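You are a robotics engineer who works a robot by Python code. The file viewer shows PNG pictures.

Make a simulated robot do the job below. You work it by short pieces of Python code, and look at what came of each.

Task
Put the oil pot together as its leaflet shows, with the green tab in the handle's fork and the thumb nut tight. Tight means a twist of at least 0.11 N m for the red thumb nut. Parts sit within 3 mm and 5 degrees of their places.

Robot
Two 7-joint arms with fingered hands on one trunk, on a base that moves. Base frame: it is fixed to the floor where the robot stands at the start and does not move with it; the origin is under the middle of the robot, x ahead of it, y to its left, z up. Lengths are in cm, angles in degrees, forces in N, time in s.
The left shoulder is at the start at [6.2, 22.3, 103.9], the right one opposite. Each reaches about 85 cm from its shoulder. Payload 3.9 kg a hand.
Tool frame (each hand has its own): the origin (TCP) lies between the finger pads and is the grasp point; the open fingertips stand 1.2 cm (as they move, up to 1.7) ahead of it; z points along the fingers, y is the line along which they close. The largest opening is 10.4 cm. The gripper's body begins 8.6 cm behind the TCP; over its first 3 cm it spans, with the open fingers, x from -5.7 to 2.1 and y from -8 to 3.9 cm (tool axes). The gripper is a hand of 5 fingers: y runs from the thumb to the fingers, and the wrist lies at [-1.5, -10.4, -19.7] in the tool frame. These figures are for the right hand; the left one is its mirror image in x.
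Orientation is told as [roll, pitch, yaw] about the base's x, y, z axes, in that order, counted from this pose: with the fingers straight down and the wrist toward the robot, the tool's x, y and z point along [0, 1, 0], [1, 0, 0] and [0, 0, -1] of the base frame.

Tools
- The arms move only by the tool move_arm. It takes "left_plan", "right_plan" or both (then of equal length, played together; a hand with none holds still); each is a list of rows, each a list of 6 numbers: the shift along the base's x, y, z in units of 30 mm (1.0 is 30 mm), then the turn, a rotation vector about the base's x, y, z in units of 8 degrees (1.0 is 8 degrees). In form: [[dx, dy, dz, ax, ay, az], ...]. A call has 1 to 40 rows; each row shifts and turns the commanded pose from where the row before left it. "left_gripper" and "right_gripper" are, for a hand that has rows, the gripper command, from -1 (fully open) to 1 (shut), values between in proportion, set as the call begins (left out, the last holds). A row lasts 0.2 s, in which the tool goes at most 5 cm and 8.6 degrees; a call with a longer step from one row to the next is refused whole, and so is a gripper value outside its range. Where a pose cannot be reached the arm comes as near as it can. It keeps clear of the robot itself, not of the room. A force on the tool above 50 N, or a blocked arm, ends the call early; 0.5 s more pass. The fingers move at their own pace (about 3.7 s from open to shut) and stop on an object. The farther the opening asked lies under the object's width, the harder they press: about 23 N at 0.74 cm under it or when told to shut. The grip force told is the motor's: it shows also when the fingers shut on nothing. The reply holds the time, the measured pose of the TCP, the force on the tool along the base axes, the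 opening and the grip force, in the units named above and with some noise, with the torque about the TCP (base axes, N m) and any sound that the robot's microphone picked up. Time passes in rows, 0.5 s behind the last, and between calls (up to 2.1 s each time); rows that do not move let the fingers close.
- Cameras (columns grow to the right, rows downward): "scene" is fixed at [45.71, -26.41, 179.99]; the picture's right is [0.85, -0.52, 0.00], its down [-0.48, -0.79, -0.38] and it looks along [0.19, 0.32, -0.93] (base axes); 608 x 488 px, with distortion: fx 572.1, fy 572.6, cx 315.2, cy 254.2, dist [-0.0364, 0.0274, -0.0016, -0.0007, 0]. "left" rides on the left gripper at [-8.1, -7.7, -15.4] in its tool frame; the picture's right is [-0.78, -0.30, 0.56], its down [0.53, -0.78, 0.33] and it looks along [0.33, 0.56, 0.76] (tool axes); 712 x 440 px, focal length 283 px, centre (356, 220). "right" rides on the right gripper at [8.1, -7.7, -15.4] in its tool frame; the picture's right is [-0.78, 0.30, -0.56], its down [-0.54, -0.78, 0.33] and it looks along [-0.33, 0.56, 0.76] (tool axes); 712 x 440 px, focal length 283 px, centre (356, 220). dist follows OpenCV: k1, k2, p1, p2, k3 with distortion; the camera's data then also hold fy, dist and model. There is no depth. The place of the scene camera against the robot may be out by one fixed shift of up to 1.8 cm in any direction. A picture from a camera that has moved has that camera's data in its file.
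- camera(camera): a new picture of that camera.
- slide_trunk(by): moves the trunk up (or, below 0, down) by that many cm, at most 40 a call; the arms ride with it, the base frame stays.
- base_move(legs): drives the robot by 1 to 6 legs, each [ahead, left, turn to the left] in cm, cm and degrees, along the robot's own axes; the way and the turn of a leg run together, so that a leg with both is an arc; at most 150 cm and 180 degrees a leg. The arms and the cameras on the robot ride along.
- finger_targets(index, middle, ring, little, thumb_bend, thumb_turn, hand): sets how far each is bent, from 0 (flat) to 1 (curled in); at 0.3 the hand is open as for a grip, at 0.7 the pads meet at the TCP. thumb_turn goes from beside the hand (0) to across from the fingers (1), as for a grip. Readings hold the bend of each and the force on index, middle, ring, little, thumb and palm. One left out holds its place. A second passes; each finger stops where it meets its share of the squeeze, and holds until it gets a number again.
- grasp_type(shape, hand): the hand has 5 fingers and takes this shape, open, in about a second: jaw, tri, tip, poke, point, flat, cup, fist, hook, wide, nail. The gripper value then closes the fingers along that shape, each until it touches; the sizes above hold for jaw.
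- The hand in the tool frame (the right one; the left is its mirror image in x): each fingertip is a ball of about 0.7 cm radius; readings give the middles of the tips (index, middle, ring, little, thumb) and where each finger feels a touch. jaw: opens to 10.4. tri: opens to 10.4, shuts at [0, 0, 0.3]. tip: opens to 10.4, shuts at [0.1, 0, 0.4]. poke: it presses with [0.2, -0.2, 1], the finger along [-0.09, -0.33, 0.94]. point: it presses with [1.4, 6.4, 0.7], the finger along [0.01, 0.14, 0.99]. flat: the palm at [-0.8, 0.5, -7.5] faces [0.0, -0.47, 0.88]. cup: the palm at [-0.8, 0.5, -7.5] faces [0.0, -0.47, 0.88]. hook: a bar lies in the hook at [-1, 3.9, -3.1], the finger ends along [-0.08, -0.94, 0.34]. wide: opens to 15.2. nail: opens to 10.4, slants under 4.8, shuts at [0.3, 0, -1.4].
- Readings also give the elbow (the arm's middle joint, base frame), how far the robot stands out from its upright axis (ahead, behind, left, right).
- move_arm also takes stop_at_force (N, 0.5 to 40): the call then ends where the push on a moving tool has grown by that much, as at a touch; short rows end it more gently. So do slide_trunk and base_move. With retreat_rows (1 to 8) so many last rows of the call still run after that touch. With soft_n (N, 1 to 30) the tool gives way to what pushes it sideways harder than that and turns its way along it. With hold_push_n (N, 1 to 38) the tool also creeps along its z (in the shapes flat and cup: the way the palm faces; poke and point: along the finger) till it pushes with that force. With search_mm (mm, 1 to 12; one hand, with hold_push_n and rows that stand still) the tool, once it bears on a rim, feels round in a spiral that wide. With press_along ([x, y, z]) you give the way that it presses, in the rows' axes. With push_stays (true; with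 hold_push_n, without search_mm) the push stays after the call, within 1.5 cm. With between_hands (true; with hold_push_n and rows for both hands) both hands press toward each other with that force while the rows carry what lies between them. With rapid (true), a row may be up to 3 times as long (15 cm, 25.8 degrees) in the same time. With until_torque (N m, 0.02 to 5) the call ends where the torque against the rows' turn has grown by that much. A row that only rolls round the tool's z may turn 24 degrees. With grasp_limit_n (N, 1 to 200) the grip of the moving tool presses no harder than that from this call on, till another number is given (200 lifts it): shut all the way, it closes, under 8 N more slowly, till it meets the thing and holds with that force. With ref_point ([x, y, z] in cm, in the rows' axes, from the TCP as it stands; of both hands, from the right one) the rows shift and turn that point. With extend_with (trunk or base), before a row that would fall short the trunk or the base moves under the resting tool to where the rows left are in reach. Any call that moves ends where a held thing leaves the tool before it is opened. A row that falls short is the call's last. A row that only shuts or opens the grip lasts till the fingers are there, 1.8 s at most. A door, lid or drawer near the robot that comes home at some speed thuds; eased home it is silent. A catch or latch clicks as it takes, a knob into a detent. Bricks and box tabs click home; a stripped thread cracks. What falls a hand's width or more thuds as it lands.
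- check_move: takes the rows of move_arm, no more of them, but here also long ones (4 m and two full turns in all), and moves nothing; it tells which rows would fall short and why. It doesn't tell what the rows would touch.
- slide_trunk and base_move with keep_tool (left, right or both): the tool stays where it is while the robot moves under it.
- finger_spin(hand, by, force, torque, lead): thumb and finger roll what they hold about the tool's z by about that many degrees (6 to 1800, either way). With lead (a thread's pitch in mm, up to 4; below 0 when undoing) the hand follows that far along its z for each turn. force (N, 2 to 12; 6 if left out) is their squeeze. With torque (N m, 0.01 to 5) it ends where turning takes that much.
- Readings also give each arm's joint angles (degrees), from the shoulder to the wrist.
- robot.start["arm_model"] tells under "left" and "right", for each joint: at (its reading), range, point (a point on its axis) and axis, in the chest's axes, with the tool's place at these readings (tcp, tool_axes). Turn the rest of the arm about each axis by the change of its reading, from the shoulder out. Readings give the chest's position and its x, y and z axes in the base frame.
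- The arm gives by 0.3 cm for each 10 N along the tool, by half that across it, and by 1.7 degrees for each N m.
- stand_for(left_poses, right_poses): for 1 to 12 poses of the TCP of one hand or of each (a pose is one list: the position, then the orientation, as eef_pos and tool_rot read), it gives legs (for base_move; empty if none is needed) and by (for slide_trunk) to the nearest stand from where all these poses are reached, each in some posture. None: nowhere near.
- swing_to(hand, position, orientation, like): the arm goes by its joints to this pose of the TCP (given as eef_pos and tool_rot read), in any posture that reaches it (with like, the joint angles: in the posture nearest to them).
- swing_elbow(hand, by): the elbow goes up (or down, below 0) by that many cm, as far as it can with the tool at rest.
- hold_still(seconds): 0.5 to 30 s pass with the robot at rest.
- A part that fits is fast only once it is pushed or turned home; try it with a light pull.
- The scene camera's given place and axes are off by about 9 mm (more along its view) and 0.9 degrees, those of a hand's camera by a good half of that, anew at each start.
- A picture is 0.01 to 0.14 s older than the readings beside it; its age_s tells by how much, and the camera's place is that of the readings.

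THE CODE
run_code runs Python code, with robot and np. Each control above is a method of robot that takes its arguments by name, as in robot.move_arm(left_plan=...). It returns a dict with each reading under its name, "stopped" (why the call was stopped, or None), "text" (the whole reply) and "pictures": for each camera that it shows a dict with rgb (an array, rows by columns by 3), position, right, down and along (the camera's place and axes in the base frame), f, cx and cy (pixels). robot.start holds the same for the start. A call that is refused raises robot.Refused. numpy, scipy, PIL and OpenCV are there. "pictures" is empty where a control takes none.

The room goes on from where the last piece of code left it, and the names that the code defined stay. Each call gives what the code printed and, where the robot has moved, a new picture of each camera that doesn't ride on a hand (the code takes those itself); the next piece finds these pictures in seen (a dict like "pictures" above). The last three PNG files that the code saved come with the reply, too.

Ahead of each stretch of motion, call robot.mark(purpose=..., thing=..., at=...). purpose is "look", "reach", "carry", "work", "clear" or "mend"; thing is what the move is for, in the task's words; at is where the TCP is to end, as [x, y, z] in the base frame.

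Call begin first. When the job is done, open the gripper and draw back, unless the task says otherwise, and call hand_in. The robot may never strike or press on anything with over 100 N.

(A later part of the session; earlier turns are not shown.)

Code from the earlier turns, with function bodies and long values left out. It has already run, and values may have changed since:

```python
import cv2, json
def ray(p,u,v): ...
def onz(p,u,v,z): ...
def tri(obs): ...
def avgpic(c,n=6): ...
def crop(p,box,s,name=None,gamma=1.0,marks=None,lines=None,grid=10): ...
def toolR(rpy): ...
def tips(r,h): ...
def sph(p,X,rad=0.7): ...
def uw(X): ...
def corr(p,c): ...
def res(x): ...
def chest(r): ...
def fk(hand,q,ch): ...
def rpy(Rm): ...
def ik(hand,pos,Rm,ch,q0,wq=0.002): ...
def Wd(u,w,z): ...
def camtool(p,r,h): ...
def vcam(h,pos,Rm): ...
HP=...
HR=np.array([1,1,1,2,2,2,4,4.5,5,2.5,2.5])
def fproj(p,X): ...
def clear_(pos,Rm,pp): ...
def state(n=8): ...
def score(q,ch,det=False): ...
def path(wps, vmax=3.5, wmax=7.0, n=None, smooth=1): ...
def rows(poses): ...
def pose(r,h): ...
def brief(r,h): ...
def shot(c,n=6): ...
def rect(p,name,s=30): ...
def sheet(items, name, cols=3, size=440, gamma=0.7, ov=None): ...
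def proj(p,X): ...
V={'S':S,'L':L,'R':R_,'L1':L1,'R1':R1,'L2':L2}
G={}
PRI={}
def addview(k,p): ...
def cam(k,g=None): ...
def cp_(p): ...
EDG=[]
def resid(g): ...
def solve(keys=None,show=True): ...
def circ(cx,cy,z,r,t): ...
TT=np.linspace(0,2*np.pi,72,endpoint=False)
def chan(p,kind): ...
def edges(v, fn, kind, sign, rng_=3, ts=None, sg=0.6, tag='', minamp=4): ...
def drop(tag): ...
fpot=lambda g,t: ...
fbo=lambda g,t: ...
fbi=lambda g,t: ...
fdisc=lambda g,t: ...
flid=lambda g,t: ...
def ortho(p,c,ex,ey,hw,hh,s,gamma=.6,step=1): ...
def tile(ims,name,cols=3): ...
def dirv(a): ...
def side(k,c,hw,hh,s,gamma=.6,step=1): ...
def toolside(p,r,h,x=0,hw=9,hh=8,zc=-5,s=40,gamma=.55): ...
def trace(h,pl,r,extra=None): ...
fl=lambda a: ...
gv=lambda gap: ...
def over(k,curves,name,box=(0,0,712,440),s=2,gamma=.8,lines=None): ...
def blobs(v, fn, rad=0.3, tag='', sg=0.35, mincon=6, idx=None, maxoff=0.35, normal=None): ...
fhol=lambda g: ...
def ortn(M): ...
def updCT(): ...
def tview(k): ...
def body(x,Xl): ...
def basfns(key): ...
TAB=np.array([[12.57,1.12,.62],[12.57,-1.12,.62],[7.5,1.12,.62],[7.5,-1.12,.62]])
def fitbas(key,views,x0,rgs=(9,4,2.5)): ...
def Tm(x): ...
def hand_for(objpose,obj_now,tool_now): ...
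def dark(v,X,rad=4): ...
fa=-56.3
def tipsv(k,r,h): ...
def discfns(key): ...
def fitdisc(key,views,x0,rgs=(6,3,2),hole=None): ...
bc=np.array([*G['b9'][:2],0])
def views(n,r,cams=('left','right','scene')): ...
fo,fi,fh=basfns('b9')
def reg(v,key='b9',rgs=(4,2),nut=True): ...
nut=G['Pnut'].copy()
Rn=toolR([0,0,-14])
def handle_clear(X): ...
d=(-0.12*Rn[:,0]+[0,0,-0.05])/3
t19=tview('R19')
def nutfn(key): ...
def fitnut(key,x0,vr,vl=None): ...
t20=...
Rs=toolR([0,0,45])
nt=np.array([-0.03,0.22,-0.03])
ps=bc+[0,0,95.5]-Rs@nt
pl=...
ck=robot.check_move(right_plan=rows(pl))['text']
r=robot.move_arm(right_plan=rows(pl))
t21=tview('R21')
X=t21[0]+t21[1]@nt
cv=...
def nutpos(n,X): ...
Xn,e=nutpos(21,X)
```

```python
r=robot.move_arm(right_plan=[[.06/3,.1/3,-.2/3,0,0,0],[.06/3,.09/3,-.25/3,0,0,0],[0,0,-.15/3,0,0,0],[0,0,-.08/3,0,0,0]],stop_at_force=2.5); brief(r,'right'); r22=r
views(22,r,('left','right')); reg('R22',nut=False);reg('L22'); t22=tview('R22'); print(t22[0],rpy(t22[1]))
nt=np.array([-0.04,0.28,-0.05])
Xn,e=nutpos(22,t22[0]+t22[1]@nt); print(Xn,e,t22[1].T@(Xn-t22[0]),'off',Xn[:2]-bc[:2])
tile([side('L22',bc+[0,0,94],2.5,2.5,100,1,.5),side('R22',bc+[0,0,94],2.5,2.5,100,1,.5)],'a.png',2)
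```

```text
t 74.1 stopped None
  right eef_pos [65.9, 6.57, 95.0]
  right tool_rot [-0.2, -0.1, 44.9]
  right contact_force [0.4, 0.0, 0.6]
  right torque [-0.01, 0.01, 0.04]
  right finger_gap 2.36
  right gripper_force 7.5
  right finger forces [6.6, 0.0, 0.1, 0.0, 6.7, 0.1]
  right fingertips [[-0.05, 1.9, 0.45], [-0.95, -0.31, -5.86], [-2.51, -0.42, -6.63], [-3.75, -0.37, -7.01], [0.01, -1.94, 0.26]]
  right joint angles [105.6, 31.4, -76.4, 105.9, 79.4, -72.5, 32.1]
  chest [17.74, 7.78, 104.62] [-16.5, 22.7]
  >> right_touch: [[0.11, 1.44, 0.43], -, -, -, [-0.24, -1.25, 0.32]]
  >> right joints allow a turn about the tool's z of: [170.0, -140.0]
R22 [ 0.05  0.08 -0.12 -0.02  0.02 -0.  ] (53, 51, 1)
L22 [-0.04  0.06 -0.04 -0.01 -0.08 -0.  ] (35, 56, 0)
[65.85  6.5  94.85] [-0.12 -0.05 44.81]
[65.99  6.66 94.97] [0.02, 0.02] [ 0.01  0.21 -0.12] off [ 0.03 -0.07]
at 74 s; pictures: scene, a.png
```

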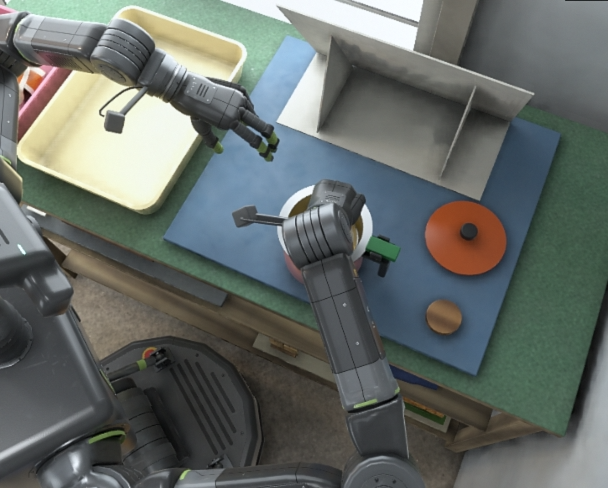

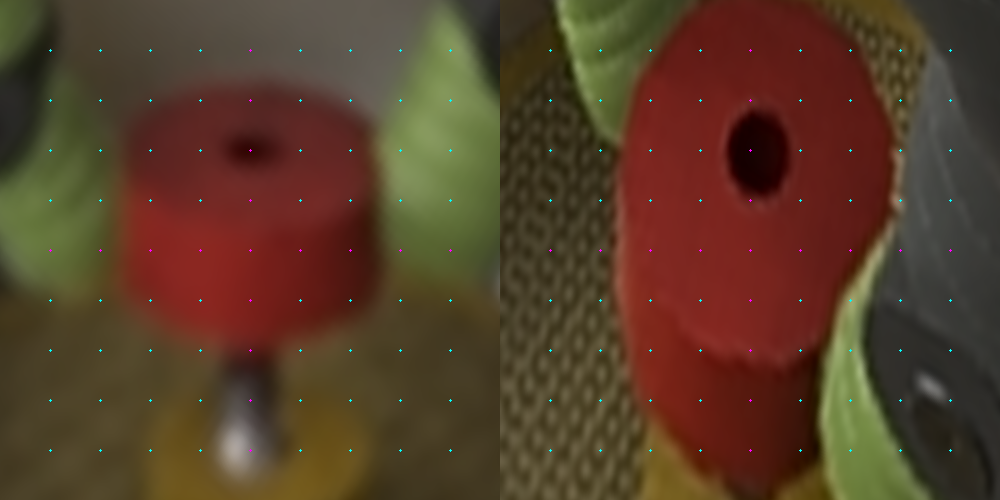

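```python
r=robot.move_arm(right_plan=[[-.02/3,.04/3,-.1/3,0,0,0],[-.01/3,.03/3,-.1/3,0,0,0]]+[[0,0,-.08/3,0,0,0]]*9,stop_at_force=2.0); brief(r,'right'); r23=r
def look_nut(n,r,z=94,guess=None):
    views(n,r,('left','right')); reg('R%d'%n,nut=False);reg('L%d'%n); t=tview('R%d'%n); print('tool',t[0],rpy(t[1]))
    Xn,e=nutpos(n,t[0]+t[1]@nt if guess is None else guess); print('nut',Xn,e,t[1].T@(Xn-t[0]),'off',Xn[:2]-bc[:2])
    tile([side('L%d'%n,bc+[0,0,z],2.5,2.5,100,.8,.5),side('R%d'%n,bc+[0,0,z],2.5,2.5,100,.8,.5)],'a.png',2); return t,Xn
t23,Xn=look_nut(23,r)
```

```text
t 76.6 stopped None
  right eef_pos [65.83, 6.57, 94.04]
  right tool_rot [-0.1, -0.1, 44.9]
  right contact_force [-0.8, -0.4, -0.6]
  right torque [-0.05, -0.01, -0.01]
  right finger_gap 2.36
  right gripper_force 8.2
  right finger forces [6.2, 0.0, 0.0, 0.0, 7.1, 0.0]
  right fingertips [[-0.05, 1.9, 0.45], [-0.95, -0.31, -5.86], [-2.51, -0.42, -6.63], [-3.75, -0.37, -7.01], [0.01, -1.94, 0.26]]
  right joint angles [104.6, 31.5, -76.9, 106.5, 78.1, -71.8, 32.5]
  chest [17.74, 7.77, 104.62] [-16.5, 22.7]
  >> right_touch: [[0.09, 1.38, 0.36], -, -, -, [-0.06, -1.31, 0.34]]
  >> right joints allow a turn about the tool's z of: [170.0, -160.0]
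R23 [-0.11  0.2   0.12 -0.02 -0.01  0.  ] (57, 52, 0)
L23 [-0.06  0.06 -0.03 -0.03 -0.03 -0.01] (37, 53, 0)
tool [65.81  6.57 93.88] [-0.1  -0.07 44.86]
nut [66.    6.75 93.95] [0.01, 0.01] [-0.01  0.26 -0.07] off [0.04 0.02]
at 77 s; pictures: scene, a.png
```

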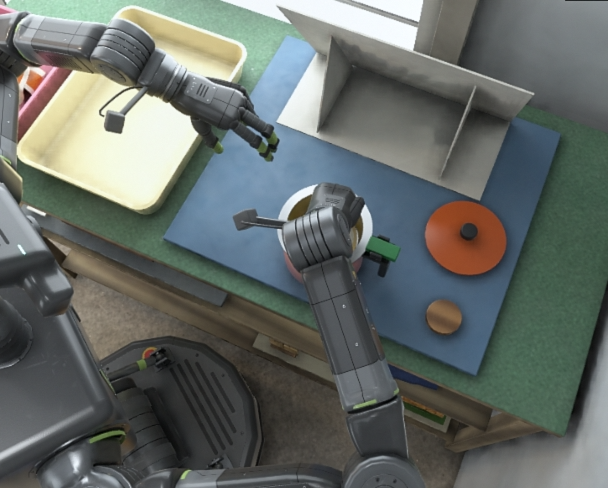

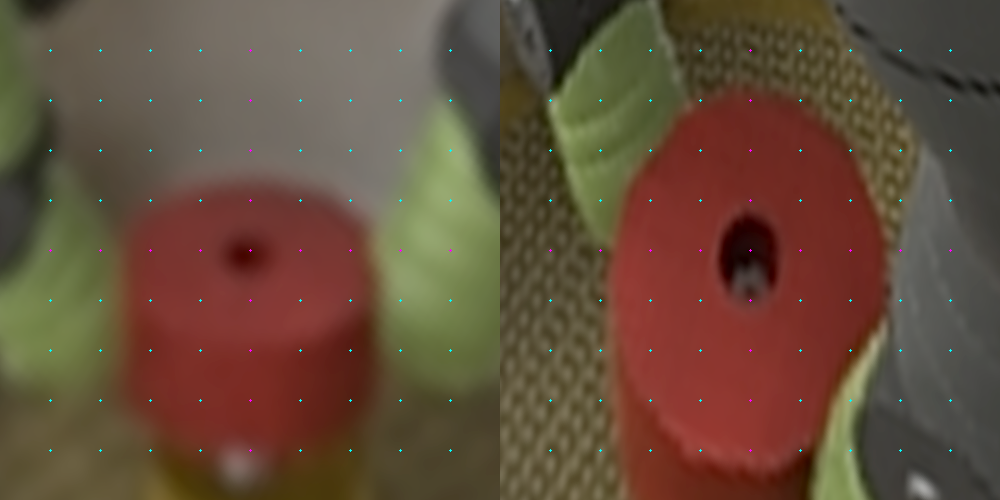

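```python
r=robot.move_arm(right_plan=[[0,0,-.07/3,0,0,0]]*12,stop_at_force=2.0); brief(r,'right'); r24=r
t24,Xn=look_nut(24,r,93.5)
```

```text
t 78.0 stopped stopped in row 4 (right hand): the force on the tool changed by as much as was asked; the commanded pose now lies on the row's line, as far along as the tool got
  right eef_pos [65.84, 6.69, 93.95]
  right tool_rot [-0.1, -0.1, 44.9]
  right contact_force [-1.2, 0.5, 2.3]
  right torque [-0.01, -0.01, 0.01]
  right finger_gap 2.34
  right gripper_force 7.3
  right finger forces [6.6, 0.0, 0.0, 0.0, 7.0, 0.0]
  right fingertips [[-0.09, 1.85, 0.35], [-0.95, -0.31, -5.86], [-2.51, -0.42, -6.63], [-3.75, -0.37, -7.01], [0.01, -1.94, 0.26]]
  right joint angles [104.5, 31.3, -76.8, 106.2, 78.1, -71.8, 32.4]
  chest [17.72, 7.78, 104.61] [-16.5, 22.7]
  >> right_touch: [[0.14, 1.42, 0.38], -, -, -, [-0.06, -1.24, 0.25]]
  >> right joints allow a turn about the tool's z of: [170.0, -160.0]
  >> stopped in row 4 (right hand): the force on the tool changed by as much as was asked; the commanded pose now lies on the row's line, as far along as the tool got
R24 [ 0.01  0.19 -0.04 -0.02  0.01  0.01] (54, 51, 0)
L24 [-0.    0.03 -0.04 -0.02  0.   -0.  ] (37, 53, 0)
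tool [65.83  6.58 93.82] [-0.09 -0.   44.91]
nut [65.99  6.76 93.93] [0.02, 0.02] [ 0.01  0.24 -0.11] off [0.03 0.03]
at 78 s; pictures: scene, a.png
```

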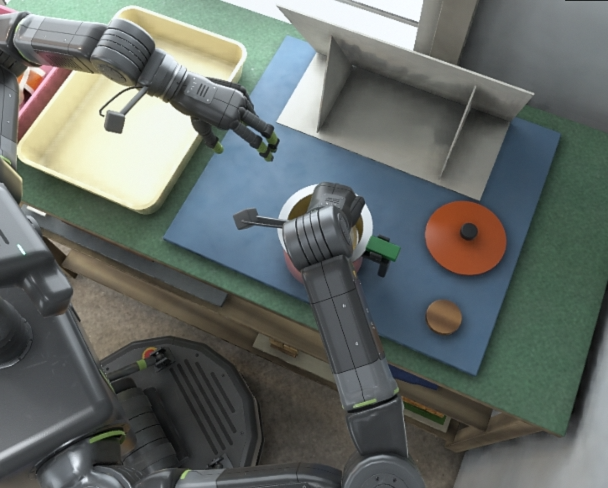

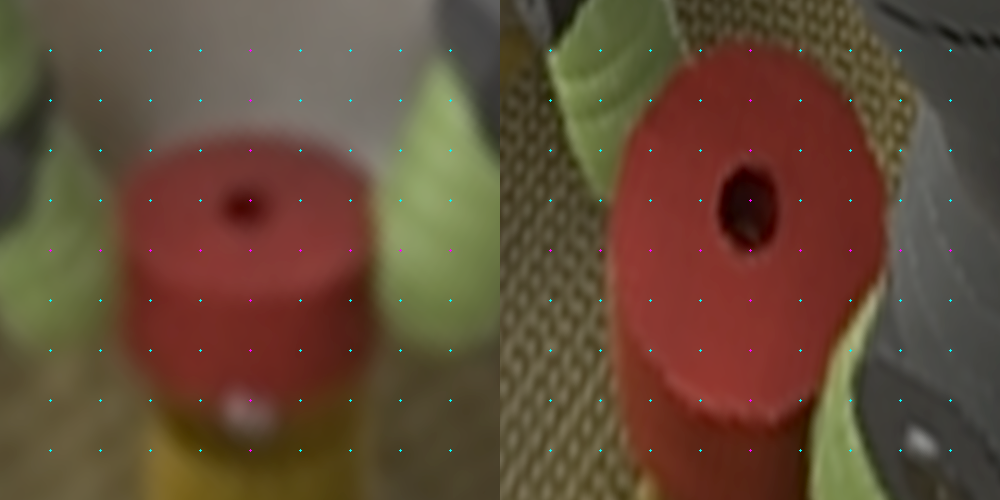

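```python
robot.mark(purpose='work',thing='red thumb nut',at=fl([65.83,6.6,93.15]))
r=robot.finger_spin(hand='right',by=360,force=6,torque=0.09,lead=1.25); brief(r,'right'); r25=r
t25,Xn=look_nut(25,r,93.5,bc+[0,0,93.8])
over('R25',[fo(G,TT),fi(G,TT),body(G['b9'],TAB)],'b.png')
```

```text
t 98.5 stopped None
  right eef_pos [65.91, 6.72, 93.81]
  right tool_rot [-0.1, -0.1, 44.9]
  right contact_force [-0.8, 0.0, -0.7]
  right torque [-0.01, -0.01, 0.04]
  right finger_gap 3.04
  right gripper_force 0.0
  right finger forces [0.0, 0.0, 0.1, 0.1, 0.1, 0.0]
  right fingertips [[0.62, 2.25, 0.36], [-0.88, -0.3, -5.1], [-2.5, -0.52, -5.81], [-3.73, -0.6, -6.6], [-0.58, -2.2, 0.27]]
  right joint angles [104.4, 31.3, -76.9, 106.3, 77.9, -71.8, 32.5]
  chest [17.74, 7.78, 104.62] [-16.5, 22.7]
  >> fingers rolled: 362.0
  >> strokes: 10
R25 [ 0.27  0.26  0.14 -0.05  0.02 -0.01] (25, 21, 0)
L25 [-0.15 -0.07  0.18  0.01 -0.06 -0.01] (38, 51, 0)
tool [66.12  6.53 93.69] [-0.14  0.01 44.83]
nut [65.94  6.79 93.87] [0.02, 0.02] [ 0.31  0.06 -0.17] off [-0.02  0.06]
at 98 s; pictures: scene, a.png, b.png
```

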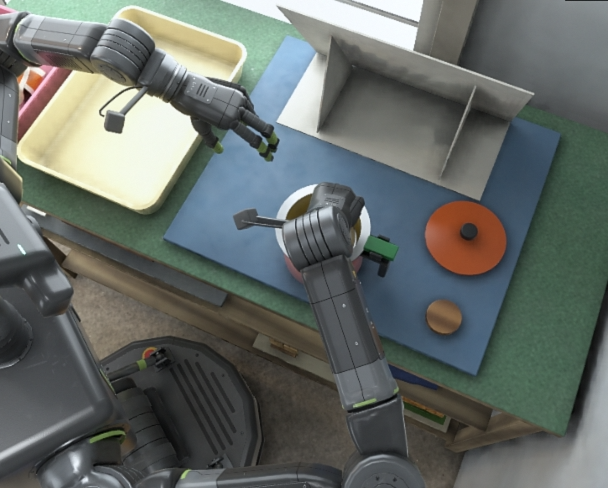

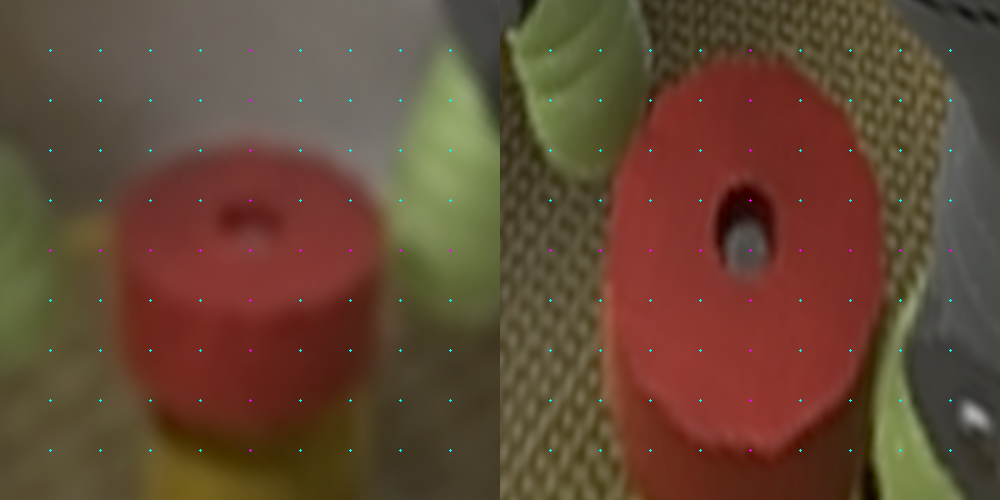

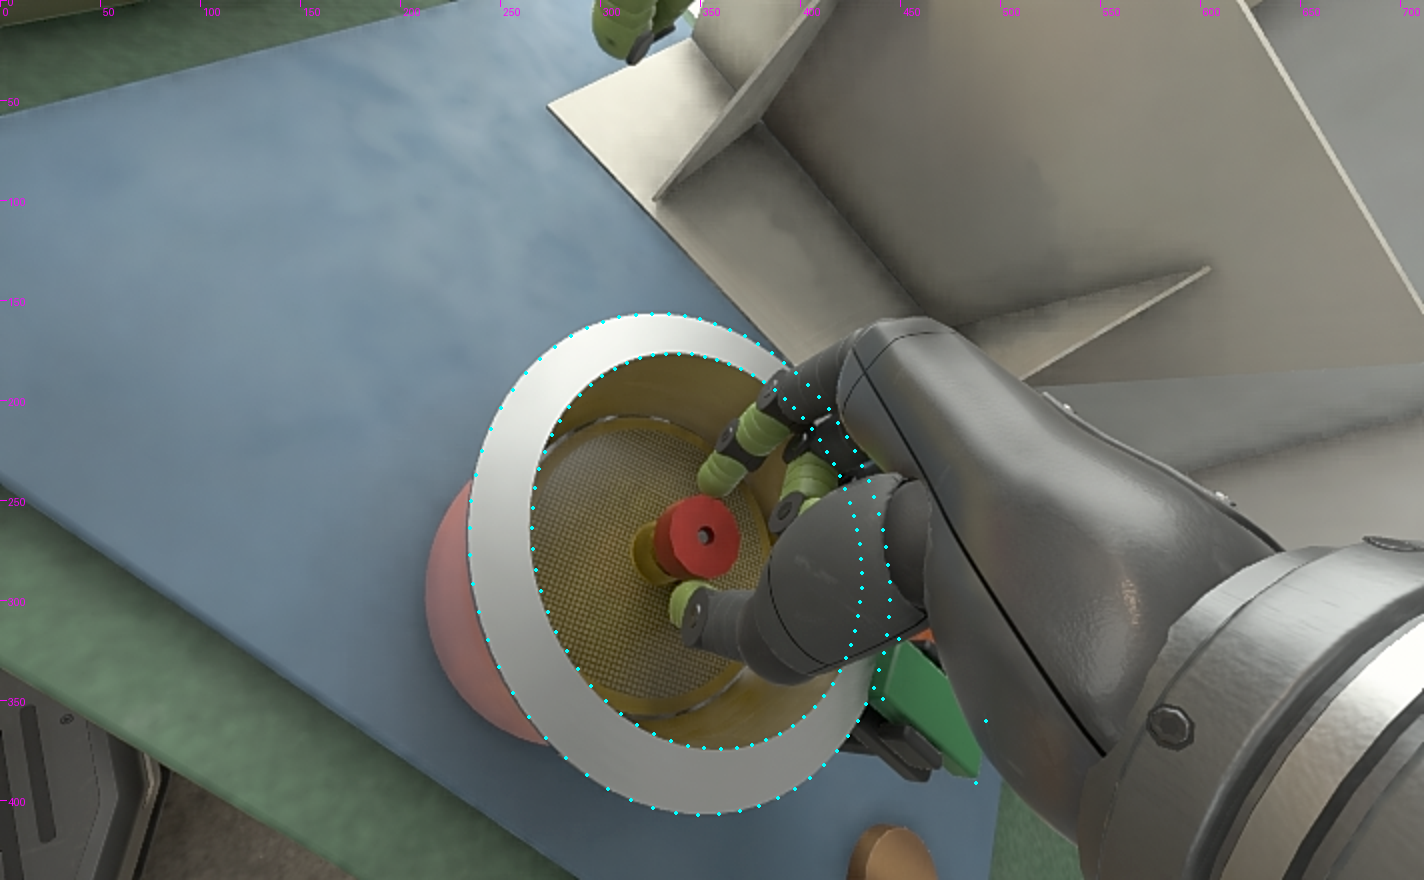

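```python
def forget(k):
    EDG[:]=[e for e in EDG if e[0]!=k]
def bgshift(a,b,box):
    A=chan(V[a],'lum')[box[1]:box[3],box[0]:box[2]].astype(np.float32);B=chan(V[b],'lum')[box[1]:box[3],box[0]:box[2]].astype(np.float32)
    return cv2.findTransformECC(A,B,np.eye(2,3,dtype=np.float32),cv2.MOTION_TRANSLATION)[1][:,2]
print(bgshift('L24','L25',(540,150,700,400)),bgshift('L24','L25',(190,90,270,160)),bgshift('L24','L25',(415,235,530,275)),bgshift('L9','L24',(415,235,530,275)))
print(bgshift('R24','R25',(260,40,420,140)),bgshift('R24','R25',(205,290,232,360)))
def samecam(k,k0):
    for f in ('position','right','down','along'): V[k][f]=V[k0][f]
    G['dv'+k]=G['dv'+k0].copy()
forget('L25');forget('R25'); samecam('L25','L24'); 
for f in ('right','down','along'): V['R25'][f]=V['R24'][f]
V['R25']['position']=V['R24']['position']+[0,0,-.125]; G['dvR25']=G['dvR24'].copy()
addview('S25',shot('scene'))
def fitbas(key,views,x0,rgs=(6,4,2.5)):
    G[key]=np.array(x0,float); fo,fi,fh=basfns(key); PRI[key]=(np.array(x0,float),np.array([3,3,3,5,5,.01]))
    for rg in rgs:
        drop(key); n=[]
        for v in views:
            k=rg if V[v]['cam']!='scene' else min(rg,3)
            n.append((edges(v,fo,'R',-1,k,tag=key,minamp=12),edges(v,fi,'B',1,k,tag=key,minamp=12)))
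        solve([key],show=False)
    print(key,G[key],n,'off pot',G[key][:2]-G['pot'][:2])
    return [fo(G,TT),fi(G,TT),body(G[key],TAB)]
cv=fitbas('b25',['L25','R25','S25'],G['b9']+[-.28,.05,0,0,0,0])
def cmp(ks,cs,z=93.3,name='a.png'):
    tile([side(k,np.array([*c[:2],z]),2,2,100,.8,.5) for k,c in zip(ks,cs)],name,min(len(ks),3) if len(ks)!=4 else 2)
cmp(['L24','L25','R24','R25'],[G['b9'],G['b25']]*2)
c=np.array([*G['pot'][:2],0])+dirv(fa)*9.5
tile([ortho(V[k],c+[0,0,95.5],dirv(fa),dirv(fa+90),3.5,3,60,.5) for k in ('S','S9','S25','R24','R25')],'b.png')
```

```text
[0.19 0.05] [0.15 0.21] [0.21 0.06] [-0.11 -0.54]
[ 0.44 -0.19] [0.24 0.41]
b25 [ 65.63   6.83  94.82   0.03  -0.1  -56.32] [(38, 52), (57, 50), (40, 32)] off pot [-0.32 -0.06]
at 98 s; pictures: a.png, b.png
```

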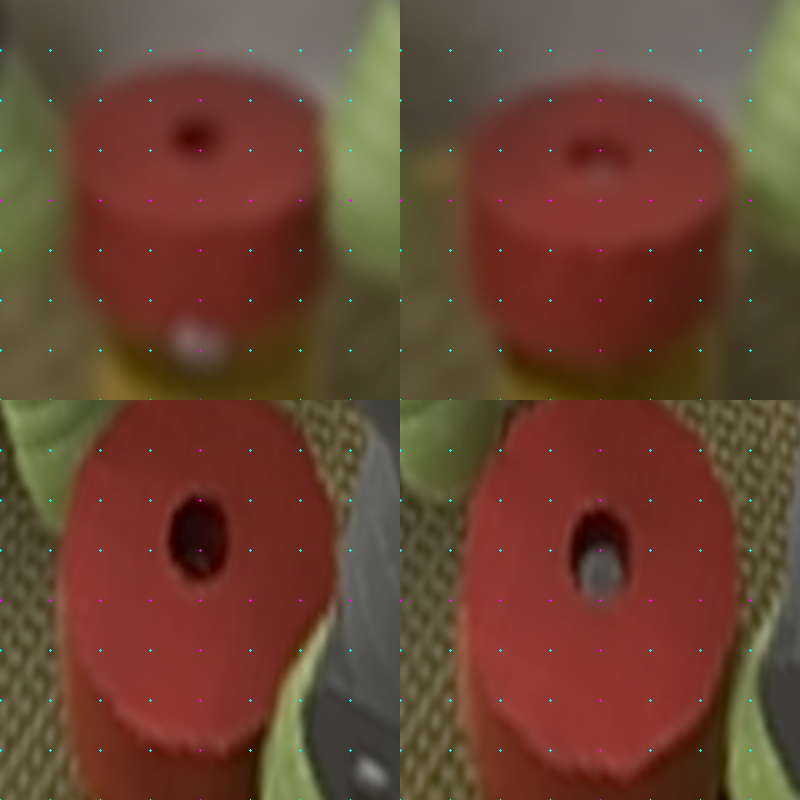

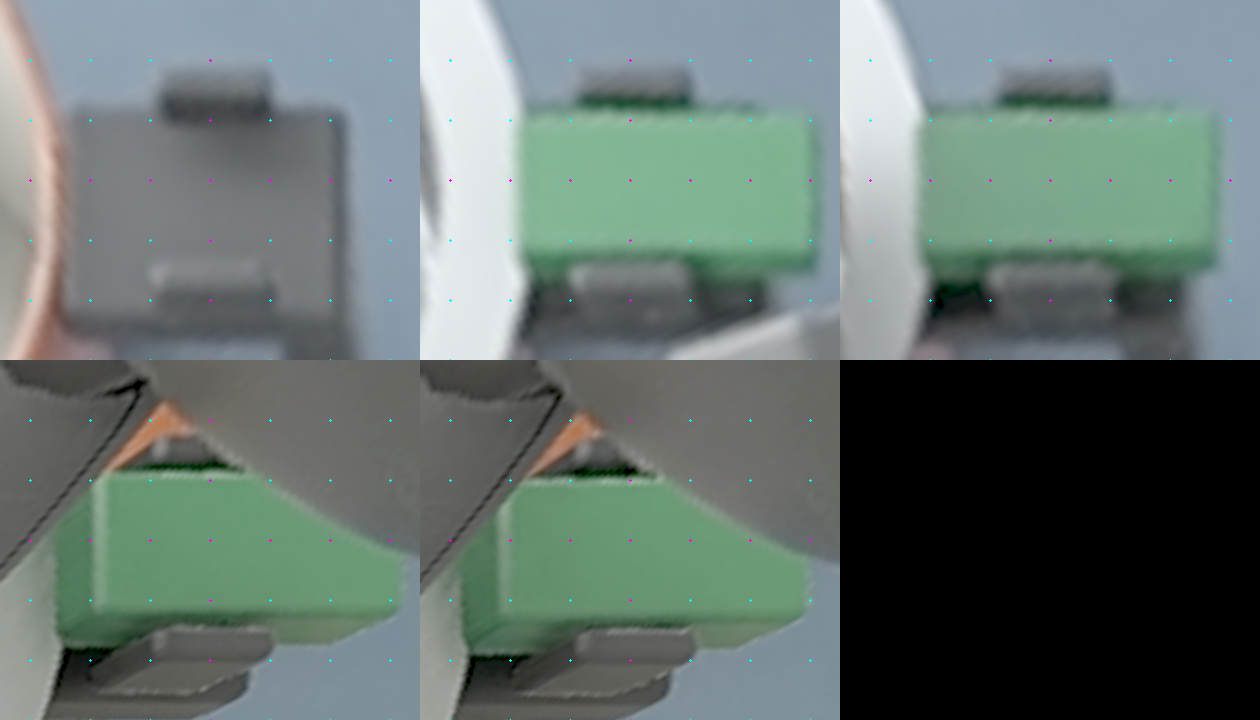

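```python
r=robot.move_arm(right_plan=[[.08/3,.08/3,-.12/3,0,0,0],[.07/3,.07/3,-.1/3,0,0,0]])
r=robot.finger_spin(hand='right',by=1080,force=6,torque=0.08,lead=2.0); brief(r,'right'); r26=r
def look2(n,r,prevL,prevb):
    views(n,r); samecam('L%d'%n,prevL); G['dvR%d'%n]=np.array([0,.15,0,0,0,0.])
    fitbas('b%d'%n,['L%d'%n,'S%d'%n],G[prevb]); reg('R%d'%n,'b%d'%n,rgs=(6,4,2),nut=False); t=tview('R%d'%n); print('tool',t[0],rpy(t[1])); return t
t26=look2(26,r,'L25','b25')
cmp(['L25','L26','R25','R26'],[G['b25'],G['b26']]*2,z=93)
tile([ortho(V[k],c+[0,0,95.5],dirv(fa),dirv(fa+90),3.5,3,60,.5) for k in ('S25','S26','R26')],'b.png')
```

```text
t 139.8 stopped the twist at the wrist rose to the torque asked for
  right eef_pos [66.1, 6.85, 93.11]
  right tool_rot [-0.1, -0.1, 44.9]
  right contact_force [0.3, -0.5, -0.7]
  right torque [-0.01, 0.01, 0.0]
  right finger_gap 3.28
  right gripper_force 0.1
  right finger forces [0.0, 0.0, 0.1, 0.1, 0.0, 0.0]
  right fingertips [[0.02, 2.19, 0.37], [-0.78, -0.28, -4.81], [-2.5, -0.64, -5.58], [-3.66, -0.67, -6.23], [-0.07, -2.45, 0.34]]
  right joint angles [103.7, 31.1, -77.3, 106.4, 77.0, -71.2, 32.7]
  chest [17.74, 7.77, 104.62] [-16.5, 22.7]
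  >> left_mean force: [0.01, -0.17, 0.12]
  >> right_mean force: [0.01, -0.35, 0.04]
  >> fingers rolled: 741.0
  >> strokes: 19
b26 [ 66.06   6.84  94.83   0.08   0.16 -56.32] [(34, 51), (45, 37)] off pot [ 0.1  -0.05]
R26 [-0.1   0.18  0.09  0.01 -0.02  0.03] (54, 51, 0)
tool [65.94  6.8  93.01] [-0.09 -0.04 44.93]
at 140 s; pictures: scene, a.png, b.png
```

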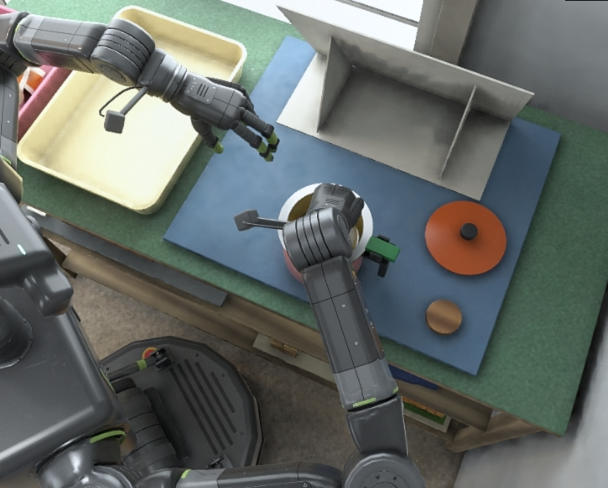

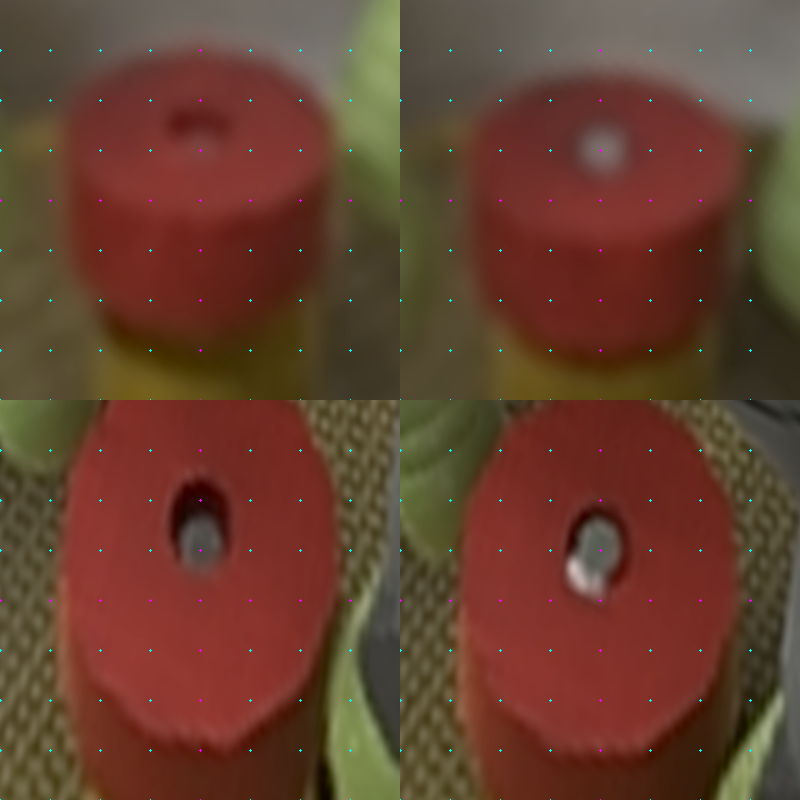

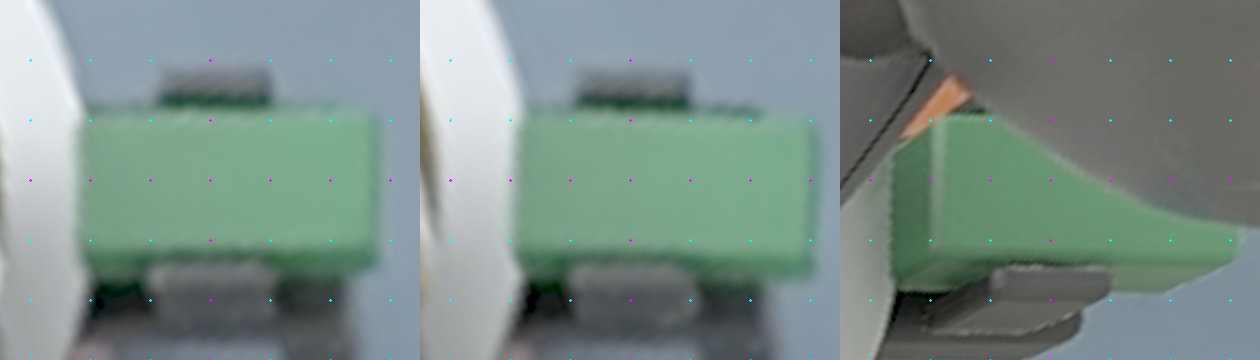

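```python
bc=np.array([*G['b26'][:2],0]); tl26=tview('L26'); print(tl26[0],rpy(tl26[1]),r26['left_fingertips'])
Rh=toolR([0,-25,-62]); ft=bc+dirv(110)*6.85+[0,0,94.84+.75]; ph=ft-Rh@[0,4.9,.4]; print(ph)
pl=path([tl26,(ph+[0,0,2.6]+dirv(110)*.8,Rh),(ph+[0,0,1.0],Rh)],vmax=1.6)
qq,e=ik('left',ph,Rh,chest(r26),np.array(r26['left_joint angles'])); pp=fk('left',qq,chest(r26))[2]; print(uw(pp[3]),uw(pp[5]),clear_(ph,Rh,pp))
for yaw in (45,25,5):
    cR_=t26[0]+toolR([0,0,yaw])@[8.1,-7.7,-15.4]; print(yaw,(np.linalg.norm(ph+HP@Rh.T-cR_,axis=1)-HR).min())
ck=robot.check_move(left_plan=rows(pl))['text']; print(ck); assert 'every row is in reach' in ck
robot.mark(purpose='reach',thing='oil pot rim, to steady it',at=fl(ph))
r=robot.move_arm(left_plan=rows(pl)); brief(r,'left'); r27=r
views(27,r,('left','right')); samecam('R27','R26'); reg('L27','b26',rgs=(6,4,2)); tl27=tview('L27'); tp=tipsv('L27',r,'left'); print(tl27[0],tp[:2],np.linalg.norm((tp-bc)[:2,:2],axis=1))
fo,fi,fh=basfns('b26')
over('R27',[fo(G,TT),fi(G,TT)],'a.png',lines=[sph(cam('R27'),X,.6) for X in tp[:2]]); over('L27',[fo(G,TT),fi(G,TT)],'b.png')
```

```text
[60.73 23.16 99.55] [ -0.18 -20.3  -49.71] [[-0.88, 4.92, 0.38], [0.86, 4.89, 0.41], [2.51, -0.67, -5.5], [3.6, -0.81, -6.19], [-0.01, -4.97, 0.32]]
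[61.55 17.35 93.88]
[-27.03  64.09 101.59] [  2.71  64.07 107.34] (np.float64(16.90403664718358), np.float64(32.905657109189534), np.float64(-4.835277495566288))
45 8.707259929174212
25 5.959299295082127
5 3.72427926322794
every row is in reach
left fingertips at the last pose, as now bent (base frame): [[63.0, 12.8, 96.7], [64.6, 13.6, 96.7], [62.4, 21.0, 99.7], [63.2, 21.9, 100.3], [59.6, 21.2, 92.6]]
t 142.0 stopped None
  left eef_pos [61.66, 17.26, 94.99]
  left tool_rot [0.1, -25.1, -62.2]
  left contact_force [-0.8, -0.4, 0.0]
  left torque [0.01, 0.04, 0.03]
  left finger_gap 8.38
  left gripper_force 0.0
  left finger forces [0.0, 0.0, 0.0, 0.0, 0.0, 0.0]
  left fingertips [[-0.88, 4.92, 0.38], [0.86, 4.89, 0.41], [2.51, -0.67, -5.5], [3.6, -0.81, -6.19], [-0.01, -4.97, 0.32]]
  left joint angles [91.0, 62.6, -69.4, 123.3, 95.7, -40.4, -3.1]
  chest [17.75, 7.76, 104.62] [-16.5, 22.7]
  >> left joints allow a turn about the tool's z of: [180.0, -150.0]
L27 [ 0.04  0.05 -0.08 -0.02 -0.01  0.06] (40, 46, 0)
[61.46 17.4  94.88] [[62.84 12.91 96.62]
 [64.38 13.74 96.59]] [6.86 7.1 ]
at 142 s; pictures: scene, a.png, b.png
```

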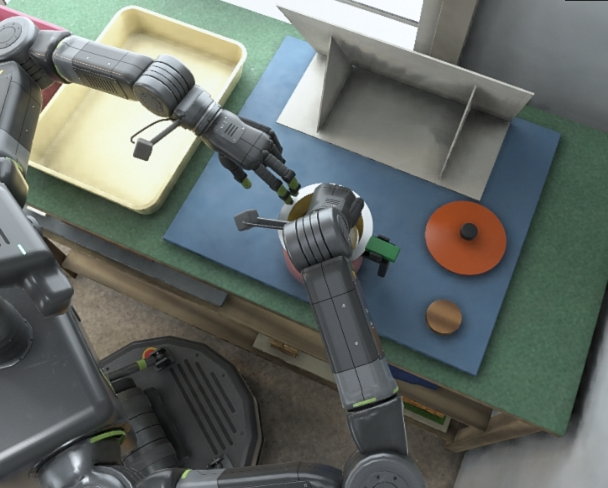

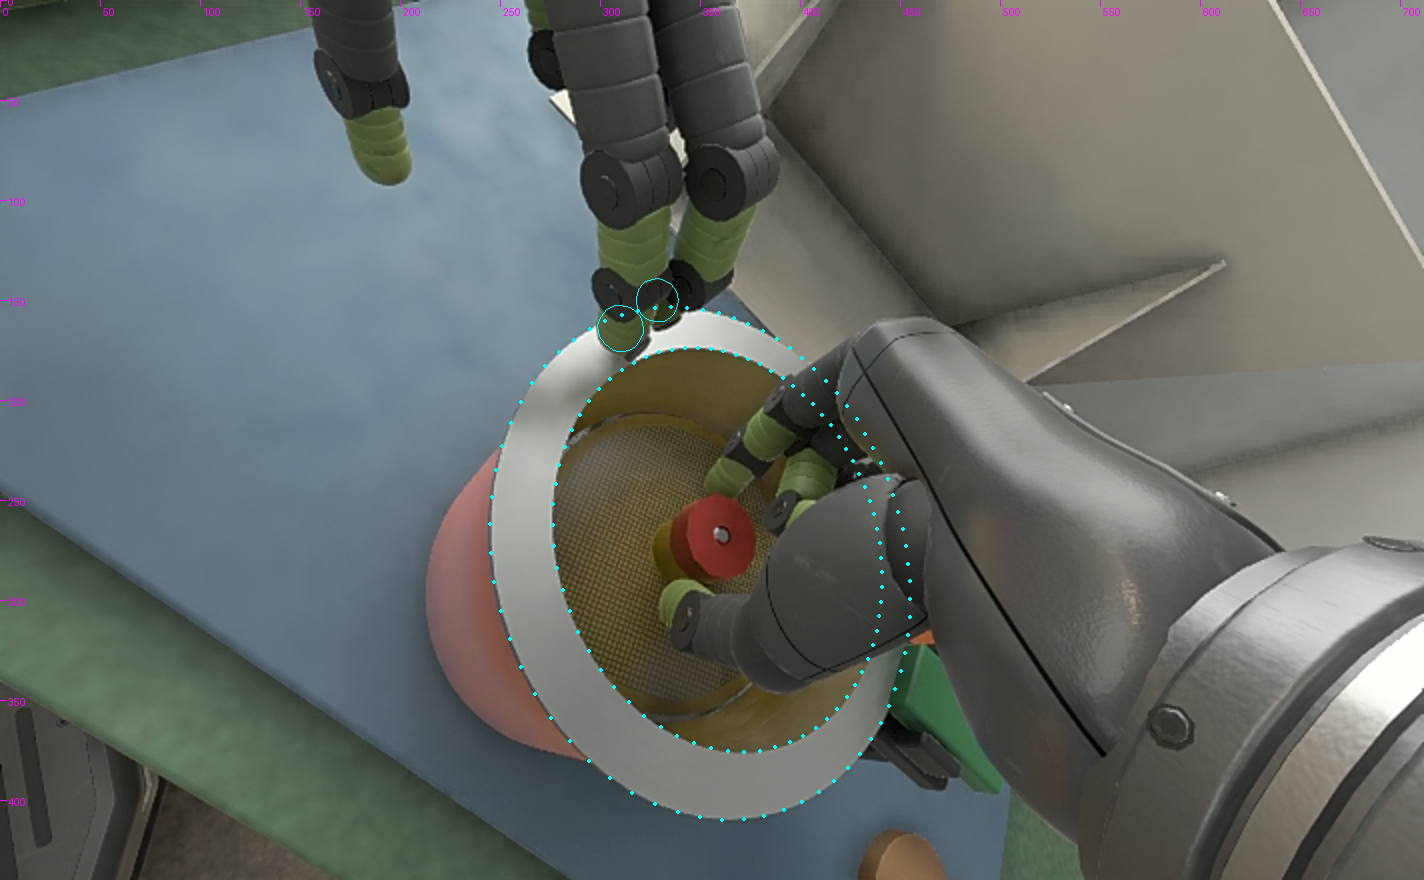

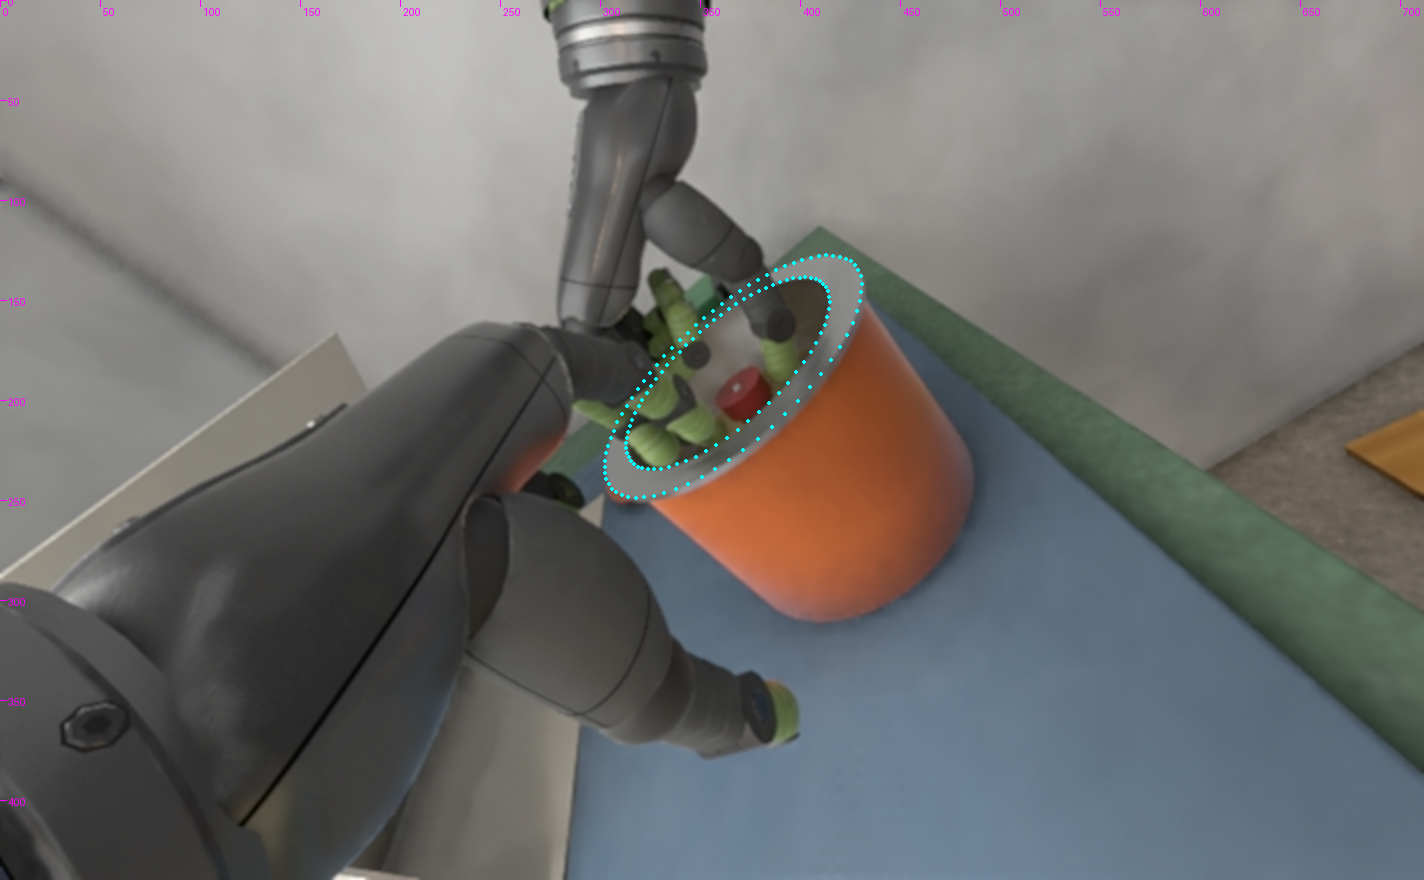

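```python
d=-dirv(110)*.12
r=robot.move_arm(left_plan=[[float(d[0]/3),float(d[1]/3),-.25/3,0,0,0],[0,0,-.25/3,0,0,0],[0,0,-.2/3,0,0,0]]+[[0,0,-.1/3,0,0,0]]*8,stop_at_force=3); brief(r,'left')
robot.mark(purpose='work',thing='red thumb nut',at=fl([66,6.85,93.15]))
r=robot.move_arm(left_plan=[[0,0,-.1/3,0,0,0]]*2+[[0]*6]*4,right_plan=[[0,0,.07/3,0,0,0]]*2+[[0]*6]*4); brief(r,'left')
r=robot.move_arm(right_plan=[[0]*6]*3,right_gripper=1,grasp_limit_n=18); brief(r,'right'); print(r['left_finger forces']); r28=r
views(28,r); G['dvR28']=G['dvR26'].copy()
over('R28',[fo(G,TT),fi(G,TT)],'a.png',box=(200,120,520,420),s=4)
```

```text
t 144.7 stopped stopped in row 11 (left hand): the force on the tool changed by as much as was asked; the commanded pose now lies on the row's line, as far along as the tool got
  left eef_pos [61.72, 17.29, 93.91]
  left tool_rot [0.2, -25.6, -62.0]
  left contact_force [-0.7, 0.4, 1.7]
  left torque [-0.11, -0.06, 0.02]
  left finger_gap 8.39
  left gripper_force 0.0
  left finger forces [0.1, 2.0, 0.0, 0.0, 0.1, 0.0]
  left fingertips [[-0.89, 4.8, 0.43], [0.86, 4.89, 0.41], [2.51, -0.67, -5.5], [3.6, -0.81, -6.19], [-0.01, -4.97, 0.32]]
  left joint angles [89.3, 62.7, -69.7, 123.5, 94.4, -38.7, -3.6]
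  chest [17.74, 7.77, 104.62] [-16.5, 22.7]
  >> left_touch: [-, [0.8, 5.0, 1.21], -, -, -]
  >> left joints allow a turn about the tool's z of: [180.0, -150.0]
  >> stopped in row 11 (left hand): the force on the tool changed by as much as was asked; the commanded pose now lies on the row's line, as far along as the tool got
t 146.0 stopped None
  left eef_pos [61.73, 17.27, 93.9]
  left tool_rot [0.5, -25.6, -62.0]
  left contact_force [0.8, -0.7, 4.0]
  left torque [-0.12, -0.1, 0.01]
  left finger_gap 8.34
  left gripper_force 0.2
  left finger forces [0.3, 3.2, 0.0, 0.0, 0.0, 0.0]
  left fingertips [[-0.89, 4.8, 0.43], [0.86, 4.89, 0.41], [2.51, -0.67, -5.5], [3.6, -0.81, -6.19], [-0.01, -4.97, 0.32]]
  left joint angles [89.4, 62.5, -69.8, 123.5, 94.1, -39.0, -3.4]
  chest [17.72, 7.76, 104.62] [-16.5, 22.7]
  >> left_mean force: [-0.31, 0.58, 3.89]
  >> left_touch: [-, [0.72, 4.93, 1.2], -, -, -]
  >> right_mean force: [-0.08, 0.11, -0.24]
  >> left joints allow a turn about the tool's z of: [180.0, -150.0]
  >> right joints allow a turn about the tool's z of: [170.0, -160.0]
t 147.8 stopped None
  right eef_pos [65.93, 6.9, 93.18]
  right tool_rot [-0.1, -0.2, 44.9]
  right contact_force [-0.7, -0.6, 0.5]
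  right torque [-0.01, 0.03, 0.01]
  right finger_gap 2.63
  right gripper_force 8.6
  right finger forces [6.5, 0.1, 0.1, 0.1, 6.7, 0.0]
  right fingertips [[0.13, 1.76, 0.39], [-0.87, -0.43, -5.67], [-2.38, -0.64, -6.32], [-3.64, -0.72, -6.9], [0.03, -2.02, 0.24]]
  right joint angles [103.7, 31.1, -77.2, 106.4, 77.0, -71.3, 32.8]
  chest [17.71, 7.76, 104.62] [-16.5, 22.7]
  >> left_mean force: [-0.48, -0.09, 3.74]
  >> left_touch: [-, [0.75, 4.91, 1.21], -, -, -]
  >> right_mean force: [-0.36, -0.03, 0.06]
  >> right_touch: [[-0.13, 1.32, 0.29], -, -, -, [-0.11, -1.29, 0.16]]
  >> right joints allow a turn about the tool's z of: [170.0, -160.0]
[0.1, 4.0, 0.0, 0.1, 0.0, 0.0]
at 148 s; pictures: scene, a.png
```

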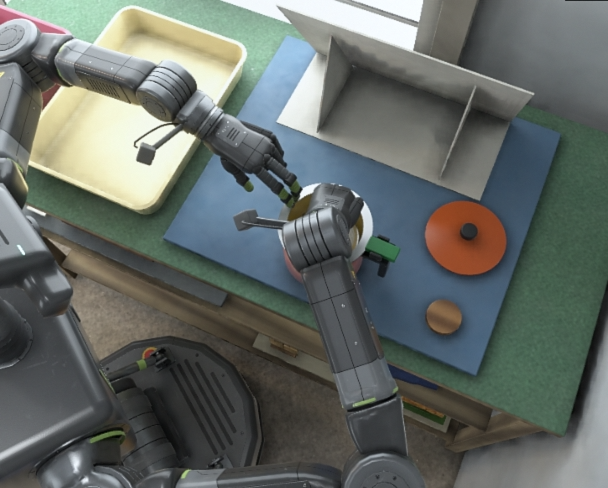

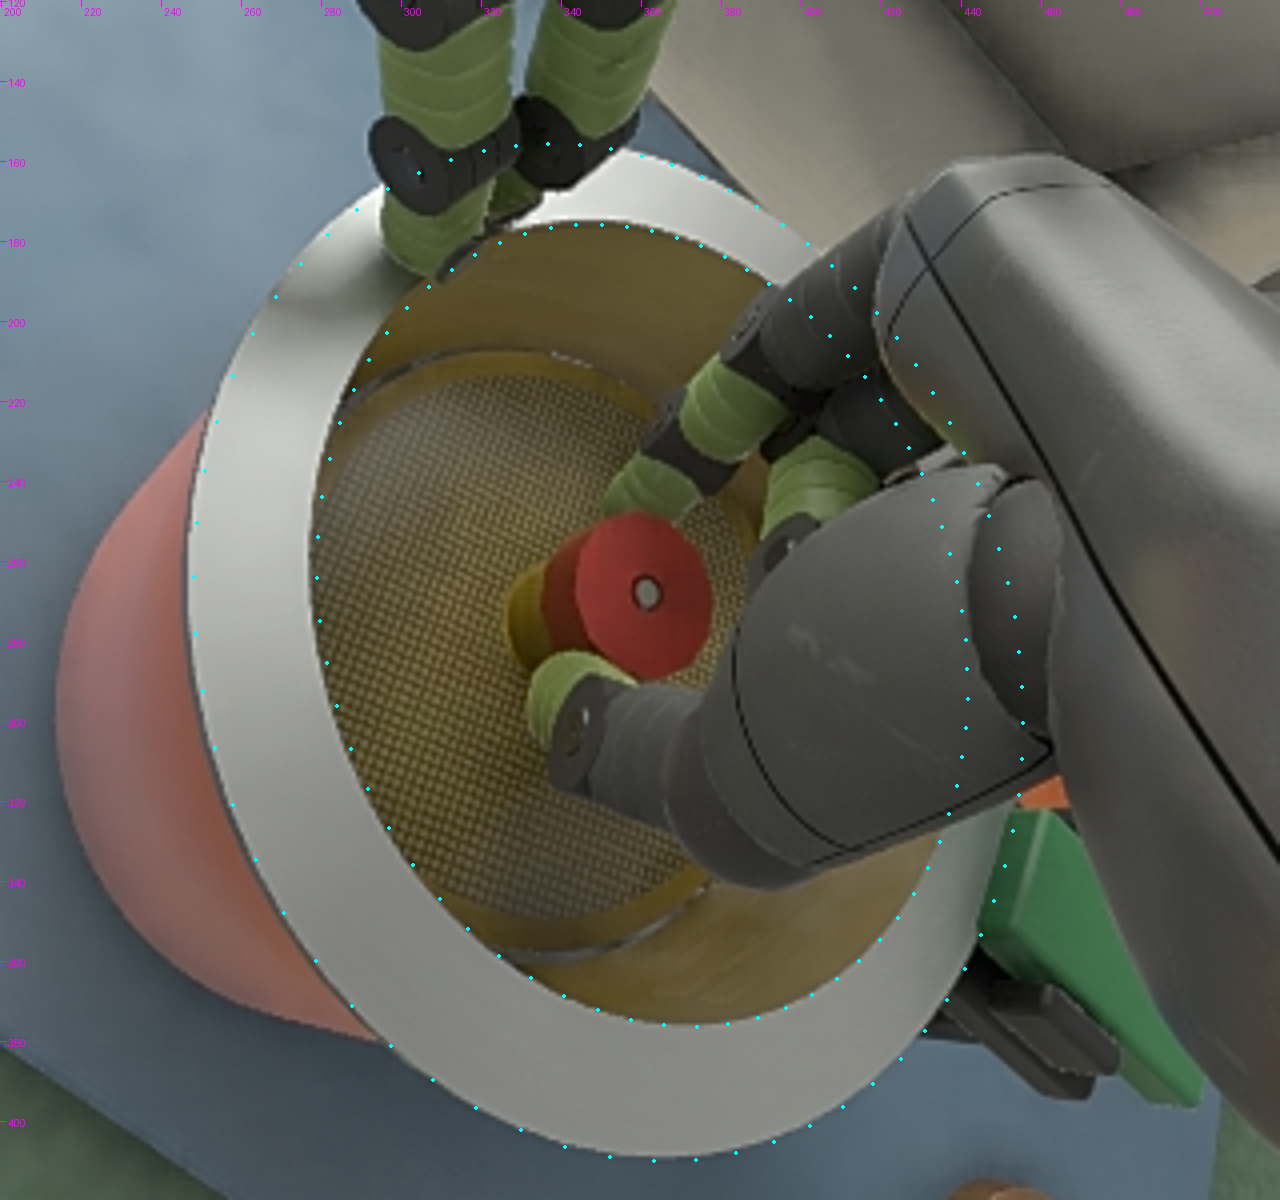

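```python
r=robot.move_arm(right_plan=[[0,0,0,0,0,-2/8]]*11,until_torque=0.16); brief(r,'right'); print(r['left_finger forces'],r['left_contact_force']); r29=r
views(29,r); G['dvR29']=G['dvR26'].copy()
over('R29',[fo(G,TT),fi(G,TT)],'a.png')
tile([ortho(V[k],bc+[0,0,93.43],[1,0,0],[0,1,0],2,2,110,.7) for k in ('R27','R28','R29')]+[ortho(V[k],c+[0,0,95.5],dirv(fa),dirv(fa+90),3.5,3,60,.5) for k in ('S26','S28','S29')],'b.png')
```

```text
t 151.2 stopped None
  right eef_pos [65.99, 6.92, 93.2]
  right tool_rot [-0.3, -0.1, 23.3]
  right contact_force [-0.5, -0.3, 0.0]
  right torque [0.0, 0.0, 0.1]
  right finger_gap 2.16
  right gripper_force 18.4
  right finger forces [14.7, 0.0, 0.1, 0.0, 14.5, 0.1]
  right fingertips [[-0.02, 1.78, 0.37], [-0.9, -0.3, -5.89], [-2.46, -0.47, -6.59], [-3.64, -0.64, -6.98], [-0.17, -1.75, 0.23]]
  right joint angles [106.2, 27.4, -79.6, 109.4, 67.1, -81.6, 59.6]
  chest [17.75, 7.76, 104.61] [-16.5, 22.7]
  >> left_touch: [-, [0.73, 4.96, 1.17], -, -, -]
  >> right_touch: [[0.01, 1.26, 0.29], -, -, -, [-0.21, -1.36, 0.18]]
  >> right joints allow a turn about the tool's z of: [150.0, -190.0]
[0.2, 4.1, 0.1, 0.0, 0.1, 0.1] [-0.3, -1.0, 3.6]
at 151 s; pictures: scene, a.png, b.png
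```

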